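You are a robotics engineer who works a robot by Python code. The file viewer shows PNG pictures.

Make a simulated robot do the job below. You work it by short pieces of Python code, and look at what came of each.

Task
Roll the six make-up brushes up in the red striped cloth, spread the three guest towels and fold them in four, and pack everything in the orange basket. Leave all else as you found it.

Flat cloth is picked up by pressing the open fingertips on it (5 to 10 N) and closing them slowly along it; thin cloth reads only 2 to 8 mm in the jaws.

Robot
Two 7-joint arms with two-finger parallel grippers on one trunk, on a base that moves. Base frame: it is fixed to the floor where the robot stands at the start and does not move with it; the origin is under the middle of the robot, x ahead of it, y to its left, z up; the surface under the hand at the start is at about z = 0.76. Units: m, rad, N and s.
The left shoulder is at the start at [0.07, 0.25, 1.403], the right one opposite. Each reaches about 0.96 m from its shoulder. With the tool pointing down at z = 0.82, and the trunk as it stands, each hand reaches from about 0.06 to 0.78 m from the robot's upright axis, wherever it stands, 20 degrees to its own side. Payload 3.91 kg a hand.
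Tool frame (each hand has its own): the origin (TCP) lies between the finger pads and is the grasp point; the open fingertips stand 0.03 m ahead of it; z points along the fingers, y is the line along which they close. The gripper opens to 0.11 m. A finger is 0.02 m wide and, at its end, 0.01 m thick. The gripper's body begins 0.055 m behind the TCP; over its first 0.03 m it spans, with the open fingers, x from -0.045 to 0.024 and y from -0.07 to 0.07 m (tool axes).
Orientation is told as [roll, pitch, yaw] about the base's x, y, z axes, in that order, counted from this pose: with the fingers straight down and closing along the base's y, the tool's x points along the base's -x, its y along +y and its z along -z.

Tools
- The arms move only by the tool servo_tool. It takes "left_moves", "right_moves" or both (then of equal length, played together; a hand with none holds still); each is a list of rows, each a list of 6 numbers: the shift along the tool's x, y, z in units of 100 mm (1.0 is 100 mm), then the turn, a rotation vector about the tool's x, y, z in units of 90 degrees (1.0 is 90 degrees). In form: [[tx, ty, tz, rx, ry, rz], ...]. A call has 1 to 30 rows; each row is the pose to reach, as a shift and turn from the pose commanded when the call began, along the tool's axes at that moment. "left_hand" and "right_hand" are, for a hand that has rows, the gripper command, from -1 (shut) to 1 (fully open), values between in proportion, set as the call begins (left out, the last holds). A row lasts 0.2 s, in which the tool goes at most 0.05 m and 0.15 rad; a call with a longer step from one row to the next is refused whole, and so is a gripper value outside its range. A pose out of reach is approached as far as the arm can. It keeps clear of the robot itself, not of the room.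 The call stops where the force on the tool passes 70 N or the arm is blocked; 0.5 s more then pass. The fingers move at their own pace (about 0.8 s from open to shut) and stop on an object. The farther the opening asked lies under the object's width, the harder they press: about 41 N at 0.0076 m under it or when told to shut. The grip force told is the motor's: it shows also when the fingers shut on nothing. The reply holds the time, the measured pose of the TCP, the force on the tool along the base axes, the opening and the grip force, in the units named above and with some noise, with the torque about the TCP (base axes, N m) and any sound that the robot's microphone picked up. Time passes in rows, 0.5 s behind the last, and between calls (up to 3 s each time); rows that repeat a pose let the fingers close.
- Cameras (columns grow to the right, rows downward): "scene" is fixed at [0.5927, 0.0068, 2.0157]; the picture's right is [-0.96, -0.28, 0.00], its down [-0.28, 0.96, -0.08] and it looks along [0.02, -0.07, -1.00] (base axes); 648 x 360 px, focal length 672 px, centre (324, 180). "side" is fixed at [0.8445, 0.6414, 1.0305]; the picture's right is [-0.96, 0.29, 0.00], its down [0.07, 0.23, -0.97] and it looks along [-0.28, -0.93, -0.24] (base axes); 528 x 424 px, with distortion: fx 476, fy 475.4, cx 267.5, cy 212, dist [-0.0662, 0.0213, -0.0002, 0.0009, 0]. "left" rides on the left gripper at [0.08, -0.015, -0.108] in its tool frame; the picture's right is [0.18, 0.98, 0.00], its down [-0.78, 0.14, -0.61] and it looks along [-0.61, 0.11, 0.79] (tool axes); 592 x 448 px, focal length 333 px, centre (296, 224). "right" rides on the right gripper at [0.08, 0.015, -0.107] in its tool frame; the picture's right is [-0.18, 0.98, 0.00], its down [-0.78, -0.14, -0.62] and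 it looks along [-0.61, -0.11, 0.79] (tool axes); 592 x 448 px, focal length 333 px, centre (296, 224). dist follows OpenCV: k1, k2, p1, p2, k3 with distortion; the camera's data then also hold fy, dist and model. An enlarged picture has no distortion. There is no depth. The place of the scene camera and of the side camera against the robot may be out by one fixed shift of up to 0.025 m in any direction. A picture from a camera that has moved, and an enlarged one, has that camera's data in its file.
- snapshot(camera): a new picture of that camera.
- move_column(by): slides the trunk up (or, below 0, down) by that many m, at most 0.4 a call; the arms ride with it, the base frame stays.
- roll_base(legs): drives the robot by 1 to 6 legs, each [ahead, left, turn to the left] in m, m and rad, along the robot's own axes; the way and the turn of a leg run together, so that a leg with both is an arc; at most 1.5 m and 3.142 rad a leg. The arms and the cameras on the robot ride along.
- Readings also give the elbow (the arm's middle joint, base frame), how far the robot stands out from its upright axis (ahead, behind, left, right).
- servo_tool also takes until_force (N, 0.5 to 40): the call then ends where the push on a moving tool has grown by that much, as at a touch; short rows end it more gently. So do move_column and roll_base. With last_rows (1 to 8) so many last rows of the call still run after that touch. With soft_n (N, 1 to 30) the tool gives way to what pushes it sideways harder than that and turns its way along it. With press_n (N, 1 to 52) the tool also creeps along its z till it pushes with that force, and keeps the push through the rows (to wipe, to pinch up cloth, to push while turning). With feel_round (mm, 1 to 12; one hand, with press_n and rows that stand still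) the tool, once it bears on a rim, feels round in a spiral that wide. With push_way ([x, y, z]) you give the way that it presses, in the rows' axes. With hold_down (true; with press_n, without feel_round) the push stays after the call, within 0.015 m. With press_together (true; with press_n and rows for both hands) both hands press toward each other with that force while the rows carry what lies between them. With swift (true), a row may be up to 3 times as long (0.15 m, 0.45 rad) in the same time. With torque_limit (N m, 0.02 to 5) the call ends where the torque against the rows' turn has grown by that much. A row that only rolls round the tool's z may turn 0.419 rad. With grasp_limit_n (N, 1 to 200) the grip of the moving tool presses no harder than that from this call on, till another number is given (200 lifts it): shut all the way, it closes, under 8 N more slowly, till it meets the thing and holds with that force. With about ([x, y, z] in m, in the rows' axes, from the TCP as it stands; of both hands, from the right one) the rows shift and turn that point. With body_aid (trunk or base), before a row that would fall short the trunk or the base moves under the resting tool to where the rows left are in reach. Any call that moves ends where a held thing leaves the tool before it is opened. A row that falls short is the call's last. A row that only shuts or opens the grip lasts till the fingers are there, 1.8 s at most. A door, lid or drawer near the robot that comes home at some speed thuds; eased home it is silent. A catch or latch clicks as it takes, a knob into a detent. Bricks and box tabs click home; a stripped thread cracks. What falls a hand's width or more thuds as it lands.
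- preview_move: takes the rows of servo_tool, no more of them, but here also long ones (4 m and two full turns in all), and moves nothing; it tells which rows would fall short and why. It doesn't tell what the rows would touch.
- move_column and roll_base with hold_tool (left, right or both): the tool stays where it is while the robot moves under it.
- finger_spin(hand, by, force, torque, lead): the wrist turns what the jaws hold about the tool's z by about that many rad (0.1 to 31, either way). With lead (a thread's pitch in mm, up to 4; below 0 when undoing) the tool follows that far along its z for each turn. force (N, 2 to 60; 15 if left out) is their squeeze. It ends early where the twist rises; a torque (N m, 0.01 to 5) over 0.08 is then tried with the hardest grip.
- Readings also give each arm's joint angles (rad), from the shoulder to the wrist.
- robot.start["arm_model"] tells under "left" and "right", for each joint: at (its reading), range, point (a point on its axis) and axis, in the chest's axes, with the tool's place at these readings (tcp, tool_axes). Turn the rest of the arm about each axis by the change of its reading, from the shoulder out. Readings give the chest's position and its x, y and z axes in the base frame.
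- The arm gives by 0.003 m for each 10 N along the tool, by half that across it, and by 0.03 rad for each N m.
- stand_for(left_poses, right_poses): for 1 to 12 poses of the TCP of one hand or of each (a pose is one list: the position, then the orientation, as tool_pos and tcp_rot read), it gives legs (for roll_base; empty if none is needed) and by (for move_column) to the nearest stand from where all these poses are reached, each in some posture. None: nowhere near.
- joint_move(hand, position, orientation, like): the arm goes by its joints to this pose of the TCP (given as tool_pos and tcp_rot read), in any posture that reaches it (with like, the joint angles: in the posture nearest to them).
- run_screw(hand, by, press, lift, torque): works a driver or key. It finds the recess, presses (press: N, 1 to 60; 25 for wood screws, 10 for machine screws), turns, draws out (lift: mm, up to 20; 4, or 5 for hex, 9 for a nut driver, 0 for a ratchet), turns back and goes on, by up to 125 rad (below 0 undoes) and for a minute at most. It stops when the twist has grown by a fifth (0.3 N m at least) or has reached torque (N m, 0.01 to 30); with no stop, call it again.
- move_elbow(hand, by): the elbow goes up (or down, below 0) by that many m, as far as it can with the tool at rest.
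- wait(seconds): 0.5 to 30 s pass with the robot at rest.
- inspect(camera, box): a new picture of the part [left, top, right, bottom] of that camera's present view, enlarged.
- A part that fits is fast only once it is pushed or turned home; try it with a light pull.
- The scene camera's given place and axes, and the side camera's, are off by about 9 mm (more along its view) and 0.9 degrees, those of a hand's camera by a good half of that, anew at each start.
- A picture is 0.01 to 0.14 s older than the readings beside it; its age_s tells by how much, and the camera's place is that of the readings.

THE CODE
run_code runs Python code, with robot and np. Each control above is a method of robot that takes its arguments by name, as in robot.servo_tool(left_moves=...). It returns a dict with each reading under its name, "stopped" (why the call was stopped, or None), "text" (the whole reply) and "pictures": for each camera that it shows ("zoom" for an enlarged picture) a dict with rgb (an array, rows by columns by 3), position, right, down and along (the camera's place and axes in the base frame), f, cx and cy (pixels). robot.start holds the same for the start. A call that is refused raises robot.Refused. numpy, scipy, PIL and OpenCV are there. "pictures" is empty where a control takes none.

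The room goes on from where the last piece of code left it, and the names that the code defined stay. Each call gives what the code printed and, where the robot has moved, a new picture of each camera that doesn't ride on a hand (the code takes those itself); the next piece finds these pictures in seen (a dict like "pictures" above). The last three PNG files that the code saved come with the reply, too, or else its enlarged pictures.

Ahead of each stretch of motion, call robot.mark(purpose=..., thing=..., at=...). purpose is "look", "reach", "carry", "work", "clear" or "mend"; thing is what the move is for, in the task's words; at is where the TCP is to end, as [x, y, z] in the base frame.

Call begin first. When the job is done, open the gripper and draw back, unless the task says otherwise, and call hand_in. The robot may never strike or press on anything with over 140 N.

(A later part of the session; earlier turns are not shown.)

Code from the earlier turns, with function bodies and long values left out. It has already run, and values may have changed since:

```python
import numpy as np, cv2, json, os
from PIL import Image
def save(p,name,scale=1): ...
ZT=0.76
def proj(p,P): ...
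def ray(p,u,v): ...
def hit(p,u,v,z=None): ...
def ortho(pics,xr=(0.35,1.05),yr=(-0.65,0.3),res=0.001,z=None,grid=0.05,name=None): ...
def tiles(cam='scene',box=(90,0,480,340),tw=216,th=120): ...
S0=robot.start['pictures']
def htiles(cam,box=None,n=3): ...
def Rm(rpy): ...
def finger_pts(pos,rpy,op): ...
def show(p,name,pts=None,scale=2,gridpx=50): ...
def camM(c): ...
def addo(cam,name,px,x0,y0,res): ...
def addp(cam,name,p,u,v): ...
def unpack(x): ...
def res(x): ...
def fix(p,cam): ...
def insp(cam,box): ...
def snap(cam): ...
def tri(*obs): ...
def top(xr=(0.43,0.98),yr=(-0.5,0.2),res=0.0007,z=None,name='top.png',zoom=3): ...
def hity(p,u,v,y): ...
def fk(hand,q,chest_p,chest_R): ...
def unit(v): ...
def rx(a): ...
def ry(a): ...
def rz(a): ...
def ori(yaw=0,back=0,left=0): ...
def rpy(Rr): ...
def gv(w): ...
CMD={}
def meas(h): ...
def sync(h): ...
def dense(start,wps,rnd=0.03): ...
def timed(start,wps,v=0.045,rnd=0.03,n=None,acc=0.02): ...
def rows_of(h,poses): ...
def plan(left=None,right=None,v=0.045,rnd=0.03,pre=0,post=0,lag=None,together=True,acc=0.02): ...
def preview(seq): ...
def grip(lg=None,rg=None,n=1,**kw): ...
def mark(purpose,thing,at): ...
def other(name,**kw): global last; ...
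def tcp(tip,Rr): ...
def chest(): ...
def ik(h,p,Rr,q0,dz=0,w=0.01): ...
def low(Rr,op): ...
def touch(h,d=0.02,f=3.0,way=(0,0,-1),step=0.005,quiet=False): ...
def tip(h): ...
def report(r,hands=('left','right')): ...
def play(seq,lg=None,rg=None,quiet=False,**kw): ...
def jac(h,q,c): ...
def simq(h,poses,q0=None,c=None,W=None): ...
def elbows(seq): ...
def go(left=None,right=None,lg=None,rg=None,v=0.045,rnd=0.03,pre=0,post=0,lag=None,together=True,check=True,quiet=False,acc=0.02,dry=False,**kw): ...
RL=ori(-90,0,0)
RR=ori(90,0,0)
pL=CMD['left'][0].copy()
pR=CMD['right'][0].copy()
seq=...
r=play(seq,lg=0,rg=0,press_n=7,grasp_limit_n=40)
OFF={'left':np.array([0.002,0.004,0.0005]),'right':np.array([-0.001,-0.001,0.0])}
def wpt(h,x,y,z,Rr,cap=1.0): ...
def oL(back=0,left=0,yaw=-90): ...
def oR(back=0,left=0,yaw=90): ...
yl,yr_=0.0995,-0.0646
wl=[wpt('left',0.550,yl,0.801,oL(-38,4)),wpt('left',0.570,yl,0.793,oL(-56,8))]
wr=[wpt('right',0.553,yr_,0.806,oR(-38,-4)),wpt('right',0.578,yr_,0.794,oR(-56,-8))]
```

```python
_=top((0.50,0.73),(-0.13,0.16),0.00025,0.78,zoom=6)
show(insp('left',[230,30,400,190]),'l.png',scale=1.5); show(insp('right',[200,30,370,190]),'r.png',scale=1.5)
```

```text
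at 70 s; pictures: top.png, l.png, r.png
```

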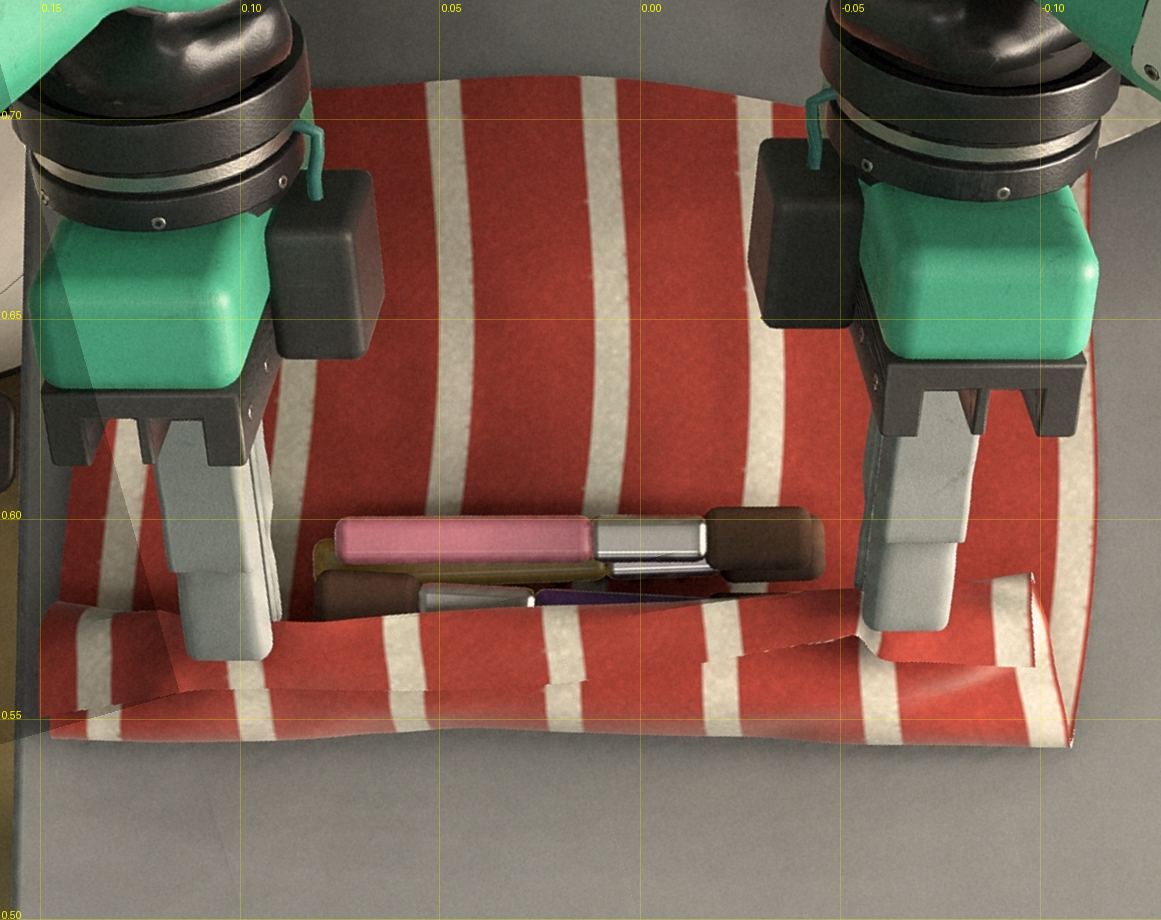

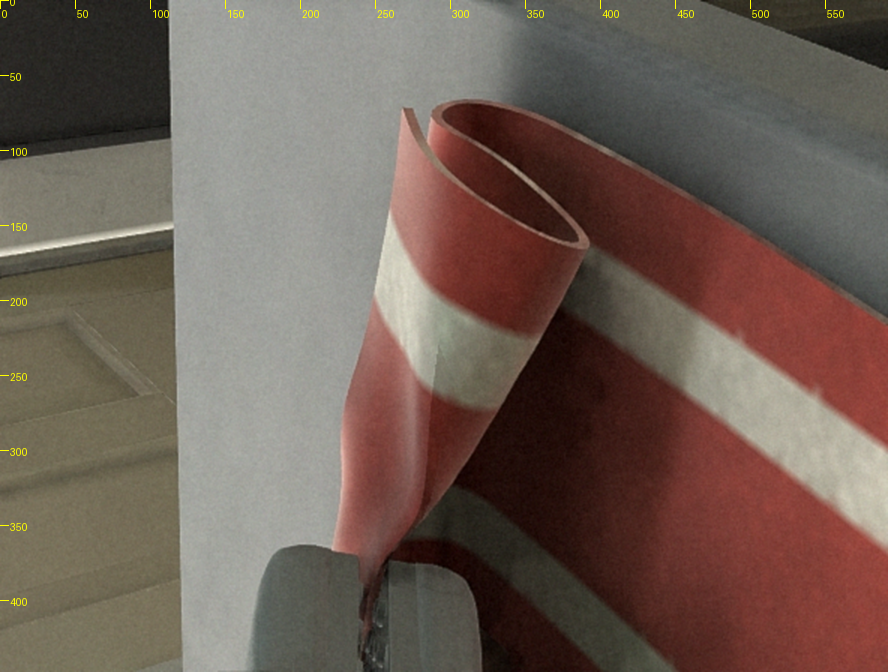

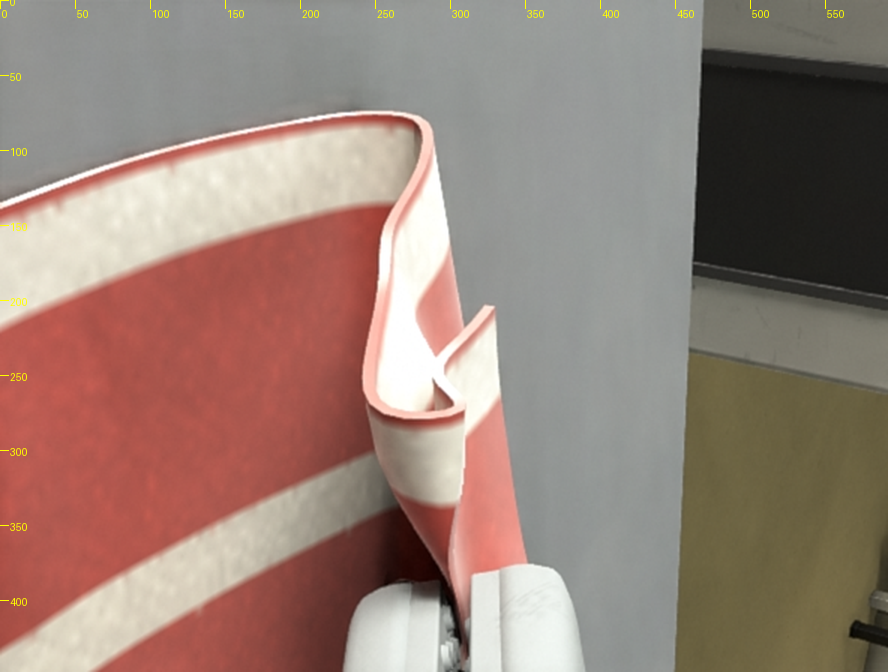

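```python
mark('clear','red striped cloth',CMD['right'][0]+[0,0,0.006])
seq={h:[(CMD[h][0]+[-0.002,0,0.004],CMD[h][1]),(CMD[h][0]+[-0.003,0,0.007],CMD[h][1])] for h in('left','right')}
play(seq,lg=0.042,rg=0.042)
_=top((0.50,0.73),(-0.13,0.16),0.00025,0.78,zoom=6)
show(insp('left',[200,20,420,220]),'l.png',scale=1.5); show(insp('right',[170,20,390,220]),'r.png',scale=1.5)
```

```text
err l [ 0.2  0.6 -0.5] [-0.02 -0.02  0.11]
  err r [-0.5  0.6 -0.2] [-0.21 -0.31 -0.15]
t 71.7 stopped: None
 l p [0.5937, 0.1066, 0.8163] rpy [-56.0, -8.0, -89.9] F [0.2, -0.1, 0.0] op 0.0417 g 0 elb [0.52, 0.39, 1.04] q [0.84, 0.28, -1.38, 1.17, 1.74, -1.83, -0.74]
 r p [0.5984, -0.0675, 0.8175] rpy [55.7, -7.8, 89.9] F [-1.0, -0.6, 2.5] op 0.0417 g 0 elb [0.54, -0.34, 1.08] q [0.94, 0.4, -1.57, 1.23, 1.88, -1.74, -0.82]
at 72 s; pictures: scene, side, top.png, l.png, r.png
```

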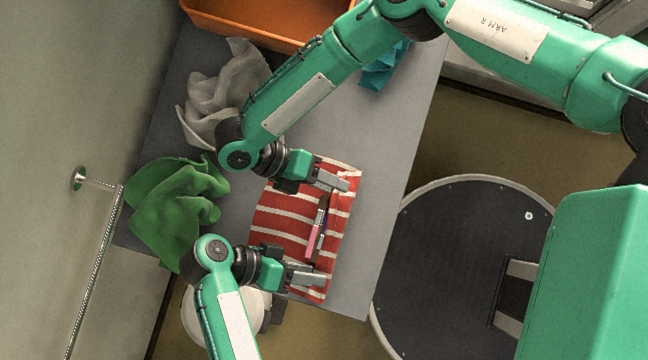

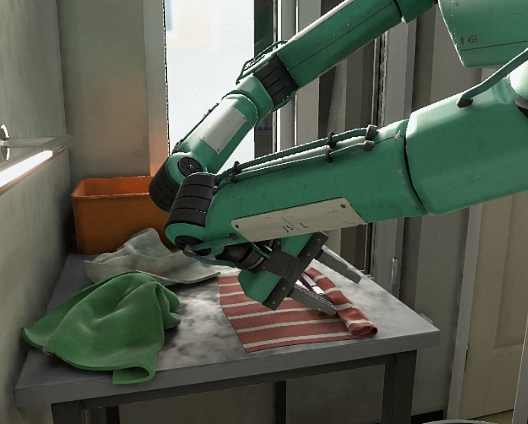

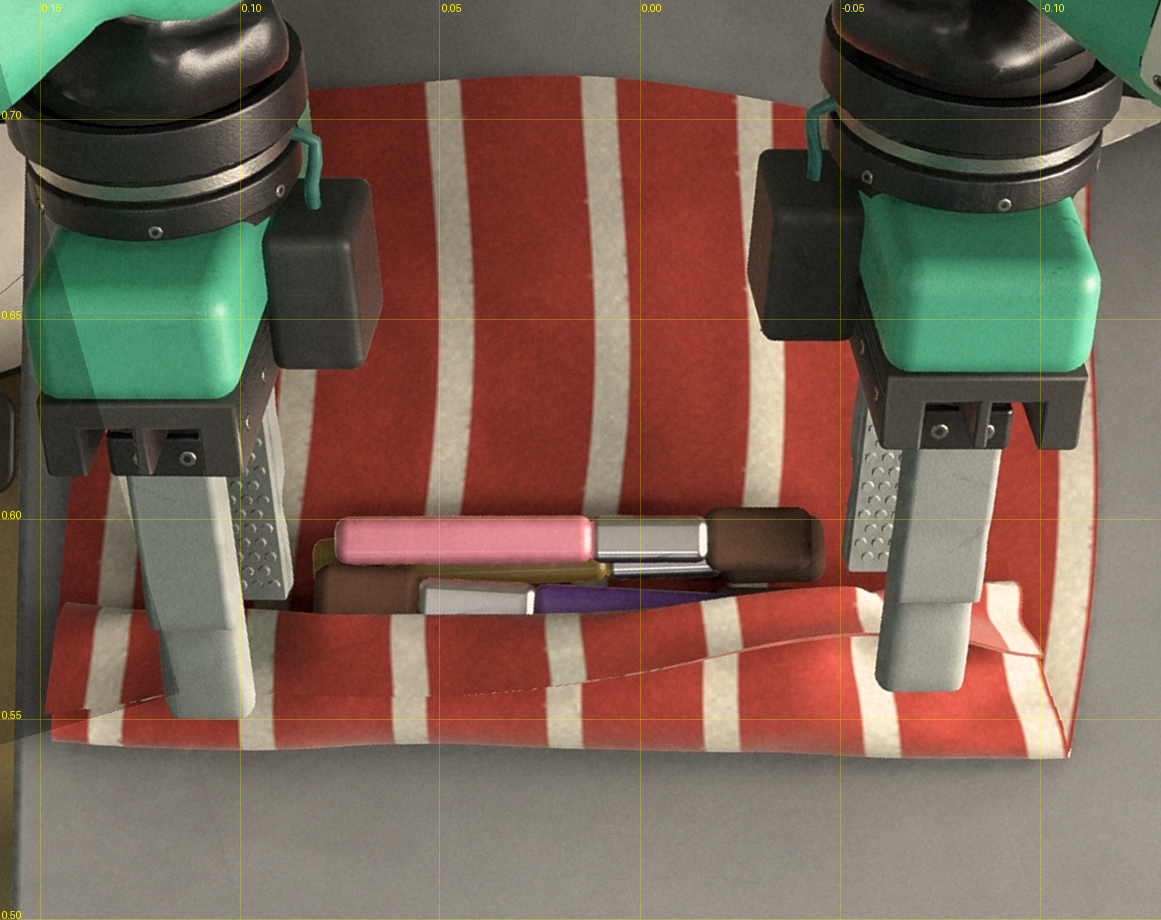

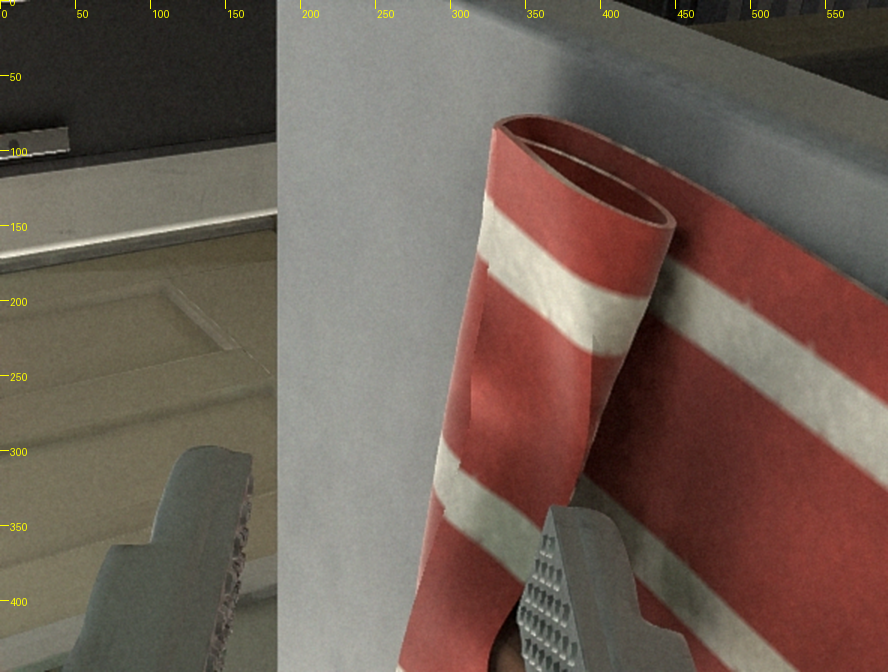

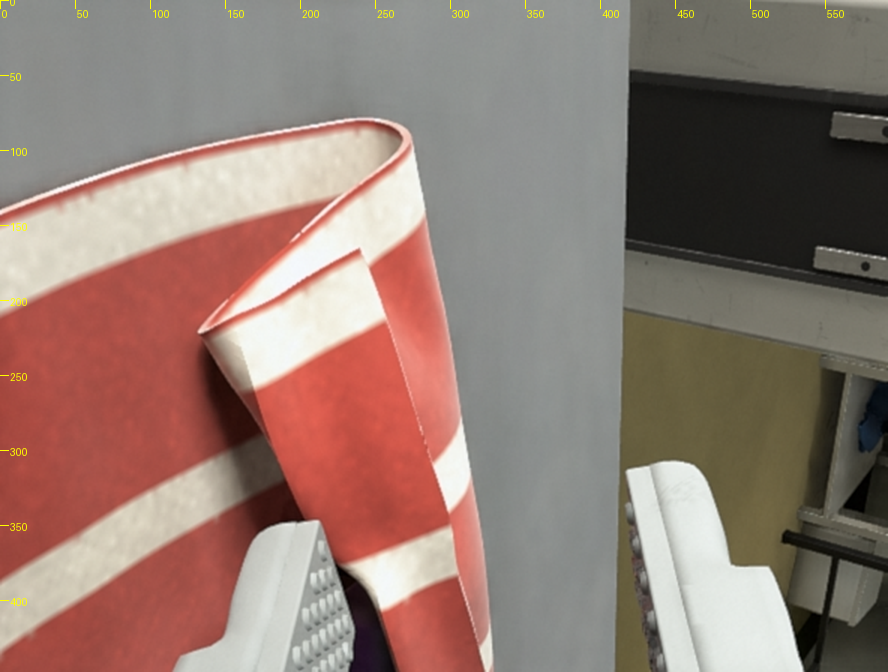

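```python
zs=insp('side',[300,262,392,342]); show(zs,'z.png')
zl=insp('left',[200,40,480,290]); show(zl,'l.png'); zr=insp('right',[130,40,410,290]); show(zr,'r.png')
```

```text
at 72 s; pictures: z.png, l.png, r.png
```

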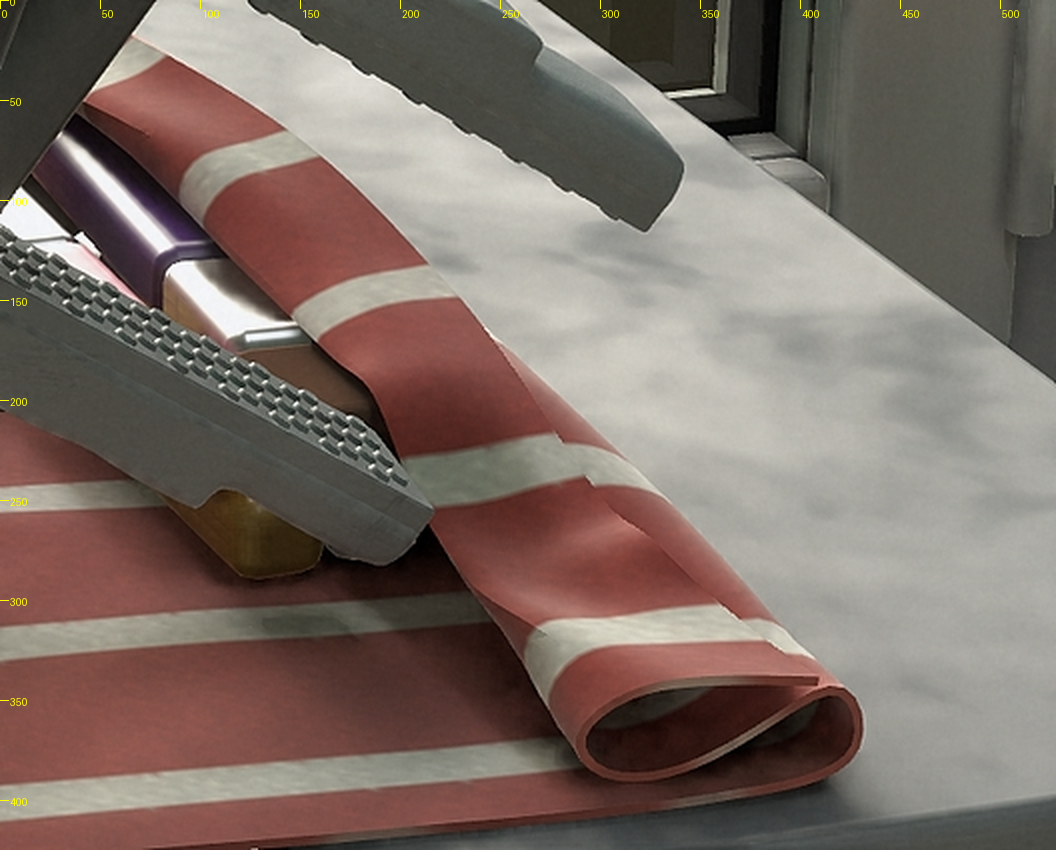

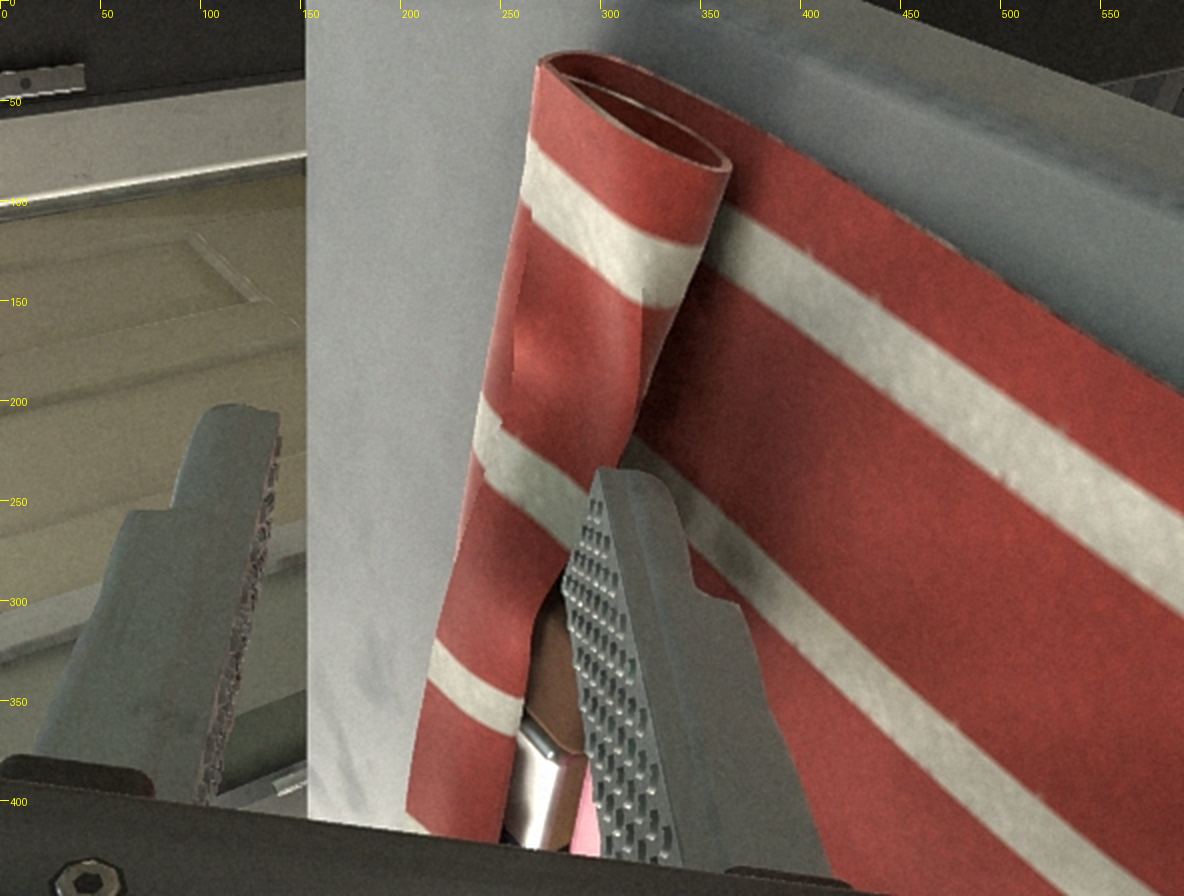

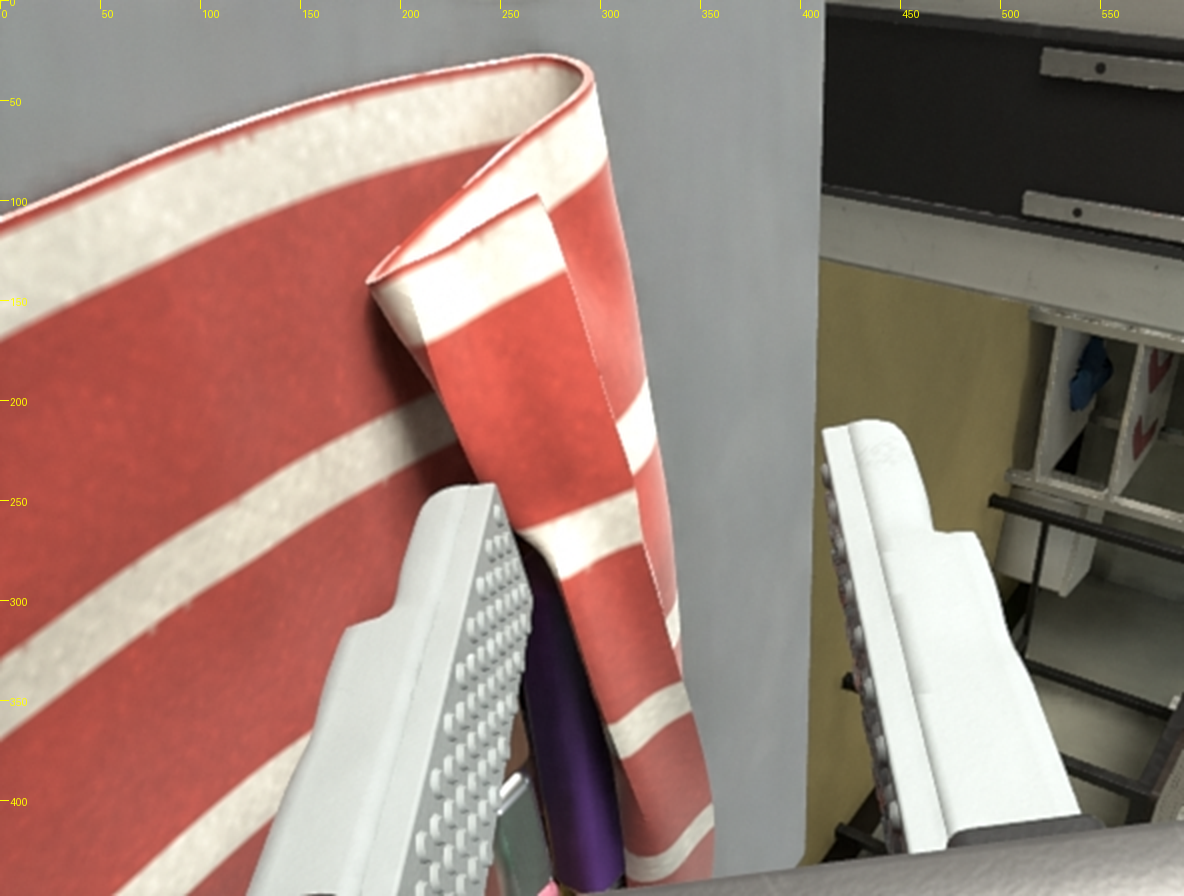

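```python
SC=fix(S0['scene'],'scene')
def topuv(px,x0,y0,res,z):
    uv,_=proj(SC,np.array([x0-px[1]*res,y0-px[0]*res,z])); return (SC,uv[0],uv[1])
tv=lambda *px: topuv(px,0.73,0.16,0.00025,0.78)
for n,a,b in[('S7',tv(1042,656),(zr,270,98)),('S6+',tv(852,634),(zr,320.5,270.5)),('S5-',tv(742,651),(zr,340.5,340.5)),('S5+',tv(705,657),(zr,345,356)),('S4-',tv(585,682),(zr,355.5,402.5)),('S4-',tv(585,682),(zs,144,64)),('S4+',tv(552,686),(zs,161,78)),('S3-',tv(428,696),(zs,214,132.5)),('S3+',tv(393,696),(zs,230.5,148.5)),('S2-',tv(275,697),(zs,278,216)),('LC',tv(45,714),(zs,409,339.5))]:
    print(n,tri(a,b))
print('fold left end',hity(zs,289,372,0.146),hity(zs,431,365,0.148))
```

```text
S7 (array([ 0.5654, -0.1013,  0.7799]), np.float64(0.001))
S6+ (array([ 0.57  , -0.0538,  0.7927]), np.float64(0.0022))
S5- (array([ 0.5664, -0.0257,  0.7956]), np.float64(0.0012))
S5+ (array([ 0.5647, -0.0167,  0.7954]), np.float64(0.0015))
S4- (array([0.5588, 0.0132, 0.7943]), np.float64(0.0011))
S4- (array([0.5598, 0.0138, 0.7942]), np.float64(0.0001))
S4+ (array([0.5585, 0.0221, 0.7929]), np.float64(0.0002))
S3- (array([0.5561, 0.0528, 0.7884]), np.float64(0.0))
S3+ (array([0.5558, 0.0617, 0.7872]), np.float64(0.0003))
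S2- (array([0.5558, 0.0913, 0.7806]), np.float64(0.0001))
LC (array([0.551 , 0.1497, 0.7738]), np.float64(0.0004))
fold left end [0.57924545 0.146      0.76783747] [0.54342194 0.148      0.76535153]
at 72 s; pictures: none, as the robot has not moved
```

```python
pL,RLc=CMD['left']; pR,RRc=CMD['right']
mark('mend','hem of the red striped cloth',[0.585,-0.025,0.8175])
go(left=[(pL+[0.012,0,0.025],RLc),wpt('left',0.56,0.115,0.83,oL(-20,15)),wpt('left',0.530,0.125,0.81,oL(0,20))],
   right=[(pR+[0.012,0,0.025],RRc),wpt('right',0.555,-0.04,0.83,oR(-18,-3)),wpt('right',0.533,-0.025,0.80,oR()),wpt('right',0.536,-0.025,0.7875,oR(),0.4)],lg=0.004,rg=0.004,pre=0,rnd=0.012,dry=True)
seq=plan(left=[(pL+[0.012,0,0.025],RLc),wpt('left',0.56,0.115,0.83,oL(-20,15)),wpt('left',0.530,0.125,0.81,oL(0,20))],
   right=[(pR+[0.012,0,0.025],RRc),wpt('right',0.555,-0.04,0.83,oR(-18,-3)),wpt('right',0.533,-0.025,0.80,oR()),wpt('right',0.536,-0.025,0.7875,oR(),0.4)],rnd=0.012)
play(seq,lg=0.004,rg=0.004)
go(right=[wpt('right',0.584,-0.020,0.7878,oR())],v=0.012)
show(insp('side',[290,255,410,351]),'z.png'); show(snap('right'),'r.png',scale=1.5); show(snap('left'),'l.png',scale=1.5)
```

```text
10 every row is in reach {'left': {'ymin': np.float64(0.389), 'ymax': np.float64(0.556), 'zmin': np.float64(1.048), 'end': array([0.42, 0.56, 1.06]), 'q': array([ 0.65,  0.74, -1.39,  2.08,  0.87, -1.16, -0.29]), 'margin': array([1.81, 0.68, 1.18, 0.43, 1.11, 0.16, 2.26])}, 'right': {'ymin': np.float64(-0.399), 'ymax': np.float64(-0.337), 'zmin': np.float64(1.087), 'end': array([ 0.52, -0.39,  1.1 ]), 'q': array([ 0.97,  0.53, -1.76,  1.98,  0.88, -1.36,  0.01]), 'margin': array([1.94, 0.8 , 0.8 , 0.52, 0.97, 0.24, 2.18])}}
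  err l [0.  0.  0.8] [0.18 0.11 0.06]
  err r [-0.2  0.8  0.4] [-0.29 -0.4  -0.1 ]
t 74.3 stopped: None
 l p [0.532, 0.1393, 0.8395] rpy [-0.1, -19.8, -89.9] F [0.2, -0.2, 0.4] op 0.0034 g 0 elb [0.43, 0.56, 1.07] q [0.69, 0.75, -1.43, 2.09, 0.87, -1.14, -0.26]
 r p [0.5348, -0.0252, 0.8179] rpy [-0.4, 0.3, 89.9] F [0.0, 0.0, 0.1] op 0.0036 g 0 elb [0.52, -0.38, 1.1] q [0.97, 0.53, -1.77, 1.99, 0.87, -1.37, 0.03]
  err r [ 0.3 -0.2 -0.1] [-0.29 -0.29 -0.1 ]
t 75.7 stopped: None
 r p [0.5833, -0.0212, 0.8177] rpy [-0.3, 0.3, 89.9] F [-0.4, 0.0, 0.1] op 0.0036 g 0 elb [0.54, -0.37, 1.11] q [1.02, 0.5, -1.75, 1.87, 0.95, -1.33, -0.07]
at 76 s; pictures: scene, side, z.png, r.png, l.png
```

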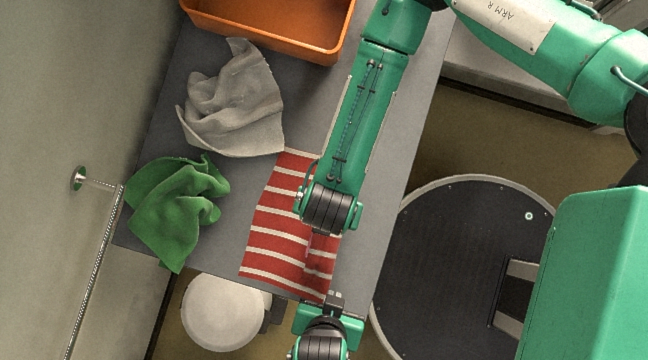

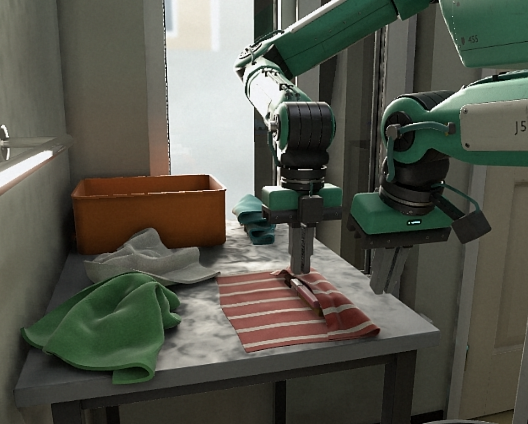

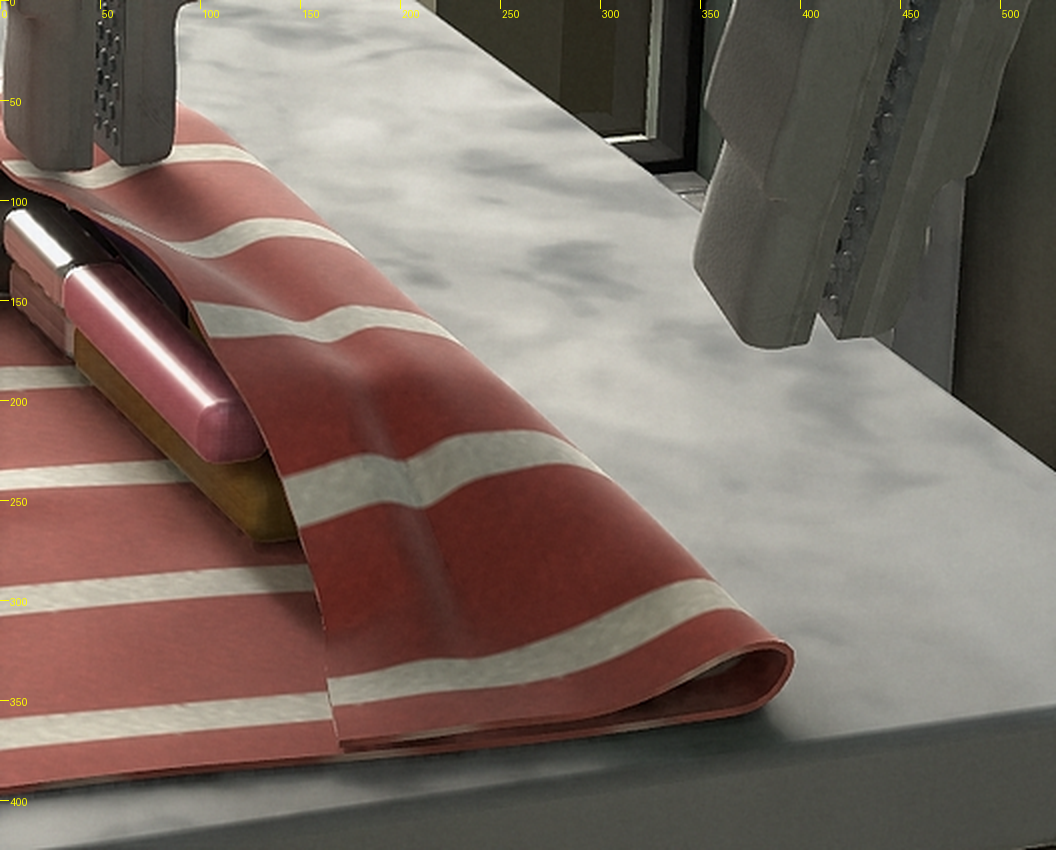

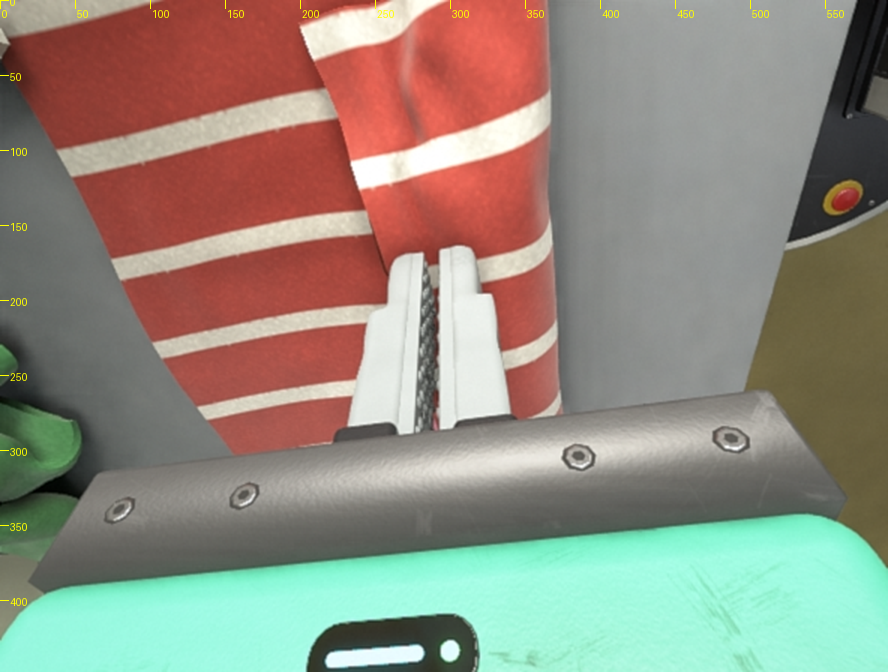

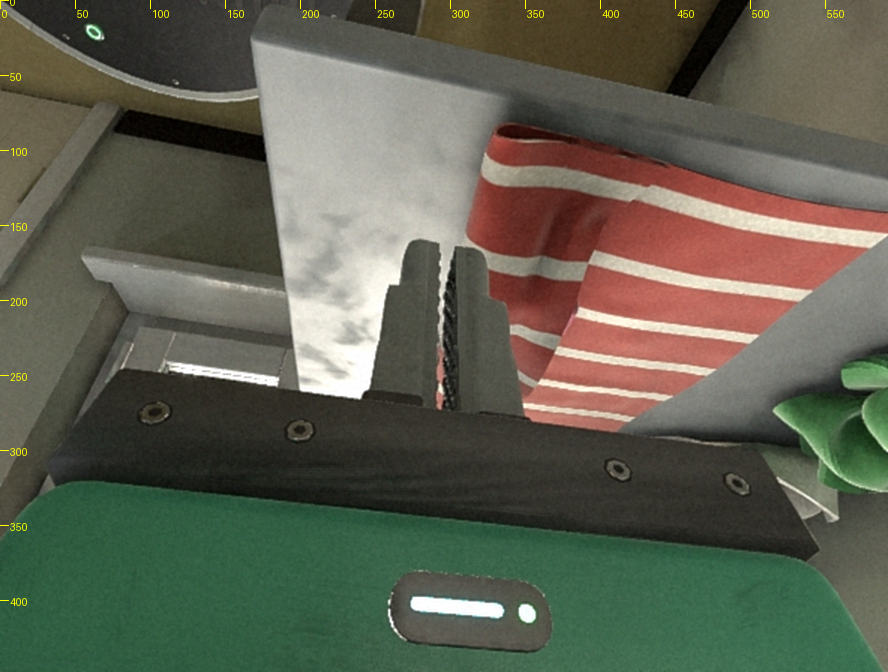

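```python
yl,yr_=0.116,-0.074
mark('reach','far edge of the red striped cloth',[0.686,yr_,0.79])
pR,_=CMD['right']
go(left=[wpt('left',0.60,yl+0.005,0.83,oL(0,10)),wpt('left',0.695,yl,0.81,oL()),wpt('left',0.695,yl,0.782,oL())],
   right=[(pR+[0.012,-0.005,0.022],oR()),wpt('right',0.687,yr_,0.815,oR()),wpt('right',0.687,yr_,0.782,oR())],lg=0.020,rg=0.020,rnd=0.015)
a=snap('left'); b=snap('right')
i1=ortho([a],xr=(0.58,0.76),yr=(0.0,0.18),res=0.0003,z=0.7615,grid=0.02,name='l.png')
i2=ortho([b],xr=(0.58,0.76),yr=(-0.14,0.04),res=0.0003,z=0.7615,grid=0.02,name='r.png')
Image.fromarray(np.hstack([np.array(Image.open('l.png')),np.array(Image.open('r.png'))])).save('lr.png')
_=top((0.50,0.73),(-0.13,0.16),0.00025,0.78,zoom=6)
show(insp('side',[200,230,400,390]),'z.png')
```

```text
err l [-0.5 -0.4  0.9] [0.11 0.   0.1 ]
  err r [-0.3 -0.6  0.4] [-0.17 -0.29 -0.1 ]
t 78.4 stopped: None
 l p [0.6965, 0.1196, 0.8134] rpy [0.0, 0.1, -89.9] F [-0.4, 0.1, 0.3] op 0.0204 g 0 elb [0.53, 0.44, 1.08] q [0.92, 0.42, -1.45, 1.55, 0.97, -1.41, -0.42]
 r p [0.6857, -0.0756, 0.8124] rpy [-0.3, 0.2, 89.9] F [-0.3, 0.2, 0.2] op 0.0196 g 0 elb [0.54, -0.39, 1.13] q [1.08, 0.55, -1.7, 1.64, 1.09, -1.24, -0.36]
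at 78 s; pictures: scene, side, lr.png, top.png, z.png
```

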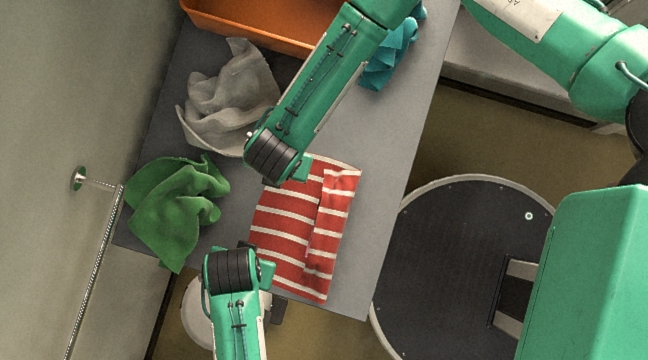

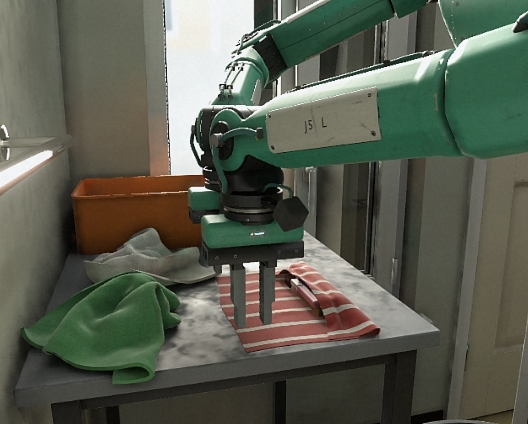

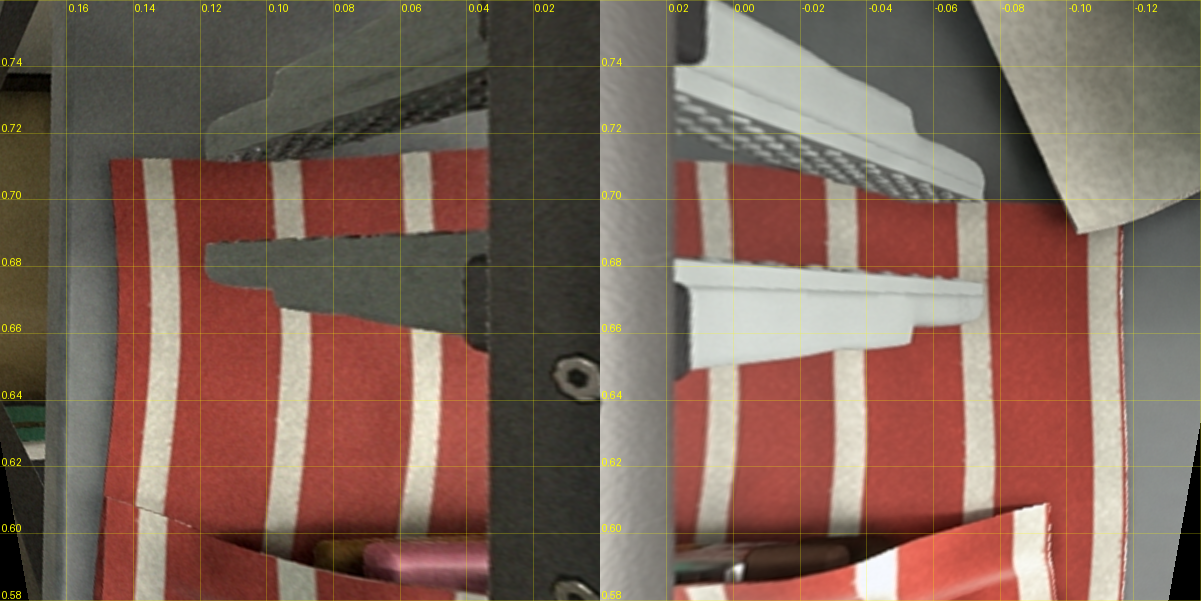

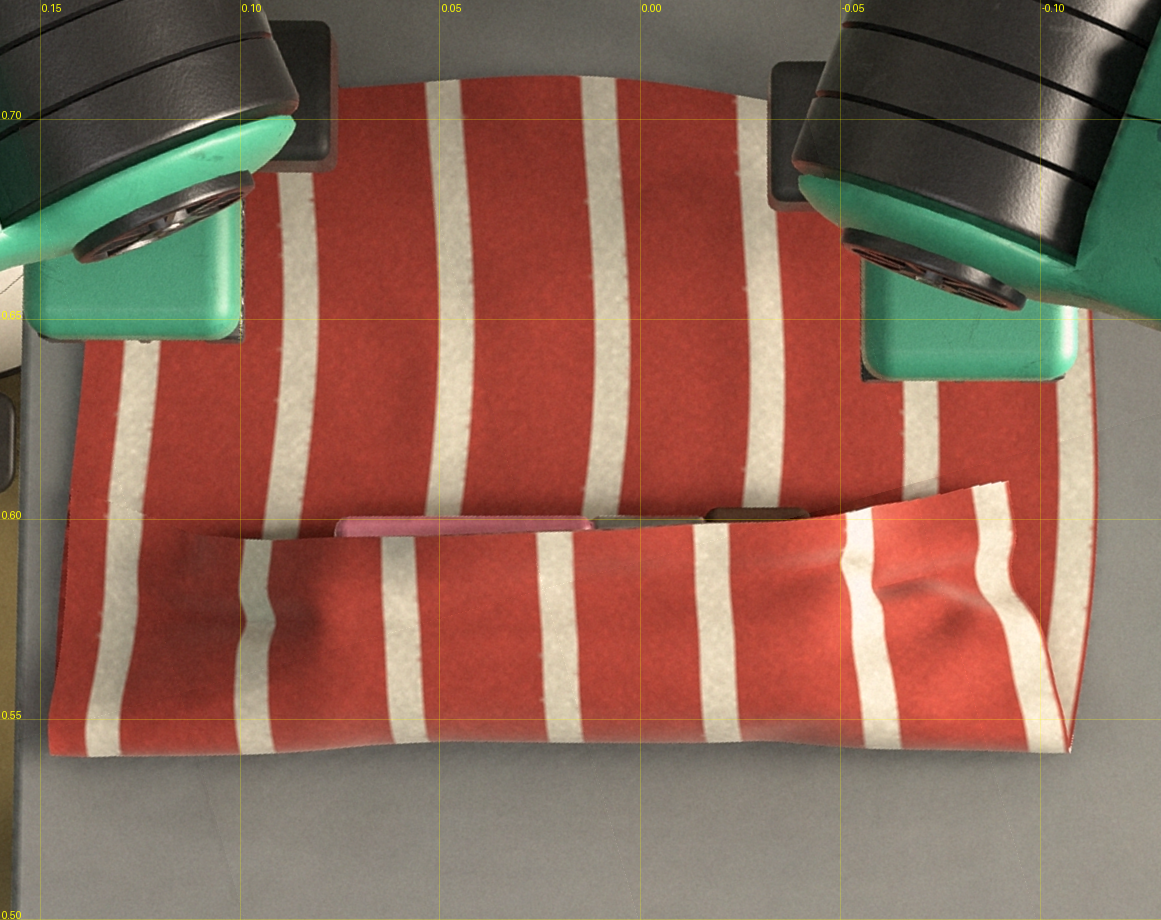

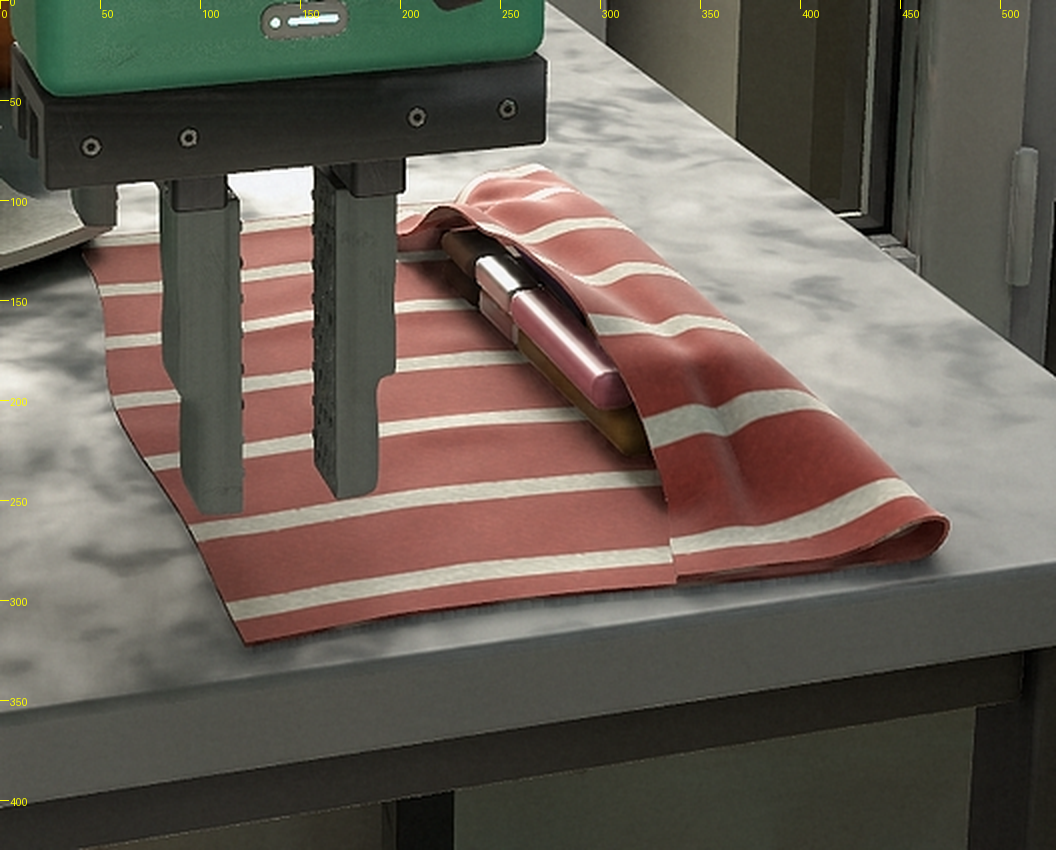

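```python
def pinch(hands,f=7,g=40,npress=4):
    r=play({h:[CMD[h]]*npress for h in hands},press_n=f,quiet=True); report(r,hands)
    kw={('lg' if h=='left' else 'rg'):0 for h in hands}
    return play({h:[CMD[h]]*4 for h in hands},press_n=f,grasp_limit_n=g,**kw)
pL=CMD['left'][0].copy(); pR=CMD['right'][0].copy()
pL[2]=ZT+0.002+0.03; pR[2]=ZT+0.002+0.03; pR[0]-=0.001
go(left=[(pL,oL(),0.4)],right=[(pR,oR(),0.4)],quiet=True)
mark('work','far edge of the red striped cloth',pR)
pinch(('left','right'))
wl=[wpt('left',0.684,yl,0.795,oL(8)),wpt('left',0.655,yl,0.825,oL(18)),wpt('left',0.618,yl,0.838,oL(28))]
wr=[wpt('right',0.675,yr_,0.793,oR(8)),wpt('right',0.650,yr_,0.820,oR(18)),wpt('right',0.616,yr_,0.831,oR(28))]
mark('work','red striped cloth',wr[-1][0])
go(left=wl,right=wr,v=0.03,rnd=0.015)
show(snap('left'),'l.png',scale=1.5); show(snap('right'),'r.png',scale=1.5)
show(insp('side',[230,220,400,356]),'z.png')
```

```text
t 80.4 stopped: None
 l p [0.6969, 0.1193, 0.7915] rpy [0.2, 0.1, -89.9] F [-0.4, 0.0, 7.6] op 0.0204 g 0 elb [0.52, 0.44, 1.07] q [0.89, 0.4, -1.46, 1.5, 0.95, -1.37, -0.44]
 r p [0.685, -0.0759, 0.7907] rpy [-0.4, 0.3, 89.9] F [-0.4, 0.0, 6.5] op 0.0196 g 0 elb [0.54, -0.39, 1.12] q [1.05, 0.53, -1.71, 1.6, 1.07, -1.21, -0.38]
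 extra {'left_mean force': [0.1, -0.14, 5.38], 'right_mean force': [-0.26, -0.8, 5.53]}
  err l [0.1 0.2 0. ] [-0.34  0.29 -0.11]
  err r [0.4 0.5 0. ] [ 0.17 -0.06  0.  ]
t 86.3 stopped: None
 l p [0.697, 0.1195, 0.7915] rpy [-0.1, -0.2, -90.0] F [0.3, -0.3, 5.4] op 0.0025 g 5 elb [0.52, 0.44, 1.07] q [0.89, 0.4, -1.46, 1.5, 0.96, -1.37, -0.44]
 r p [0.6854, -0.0754, 0.7907] rpy [-0.5, 0.1, 89.9] F [-1.3, -0.5, 9.2] op 0.0022 g 14 elb [0.54, -0.39, 1.12] q [1.04, 0.53, -1.7, 1.6, 1.06, -1.21, -0.38]
 extra {'left_mean force': [-0.06, -0.14, 6.64], 'right_mean force': [-0.22, -0.14, 7.14]}
  err l [-0.4  0.1 -3.8] [ 0.11 -0.02 -0.13]
  err r [-0.4 -0.1 -2.9] [-0.    0.38  0.13]
t 88.8 stopped: None
 l p [0.6055, 0.1201, 0.8612] rpy [28.0, 0.1, -90.1] F [-0.6, -0.6, 0.4] op 0.0025 g 5 elb [0.49, 0.49, 1.06] q [0.82, 0.54, -1.59, 2.06, 0.32, -1.52, -0.0]
 r p [0.6005, -0.0751, 0.8546] rpy [-27.6, 0.0, 90.1] F [-0.1, 0.6, -1.0] op 0.0022 g 14 elb [0.5, -0.43, 1.12] q [0.99, 0.67, -1.8, 2.12, 0.36, -1.38, 0.12]
at 89 s; pictures: scene, side, l.png, r.png, z.png
```

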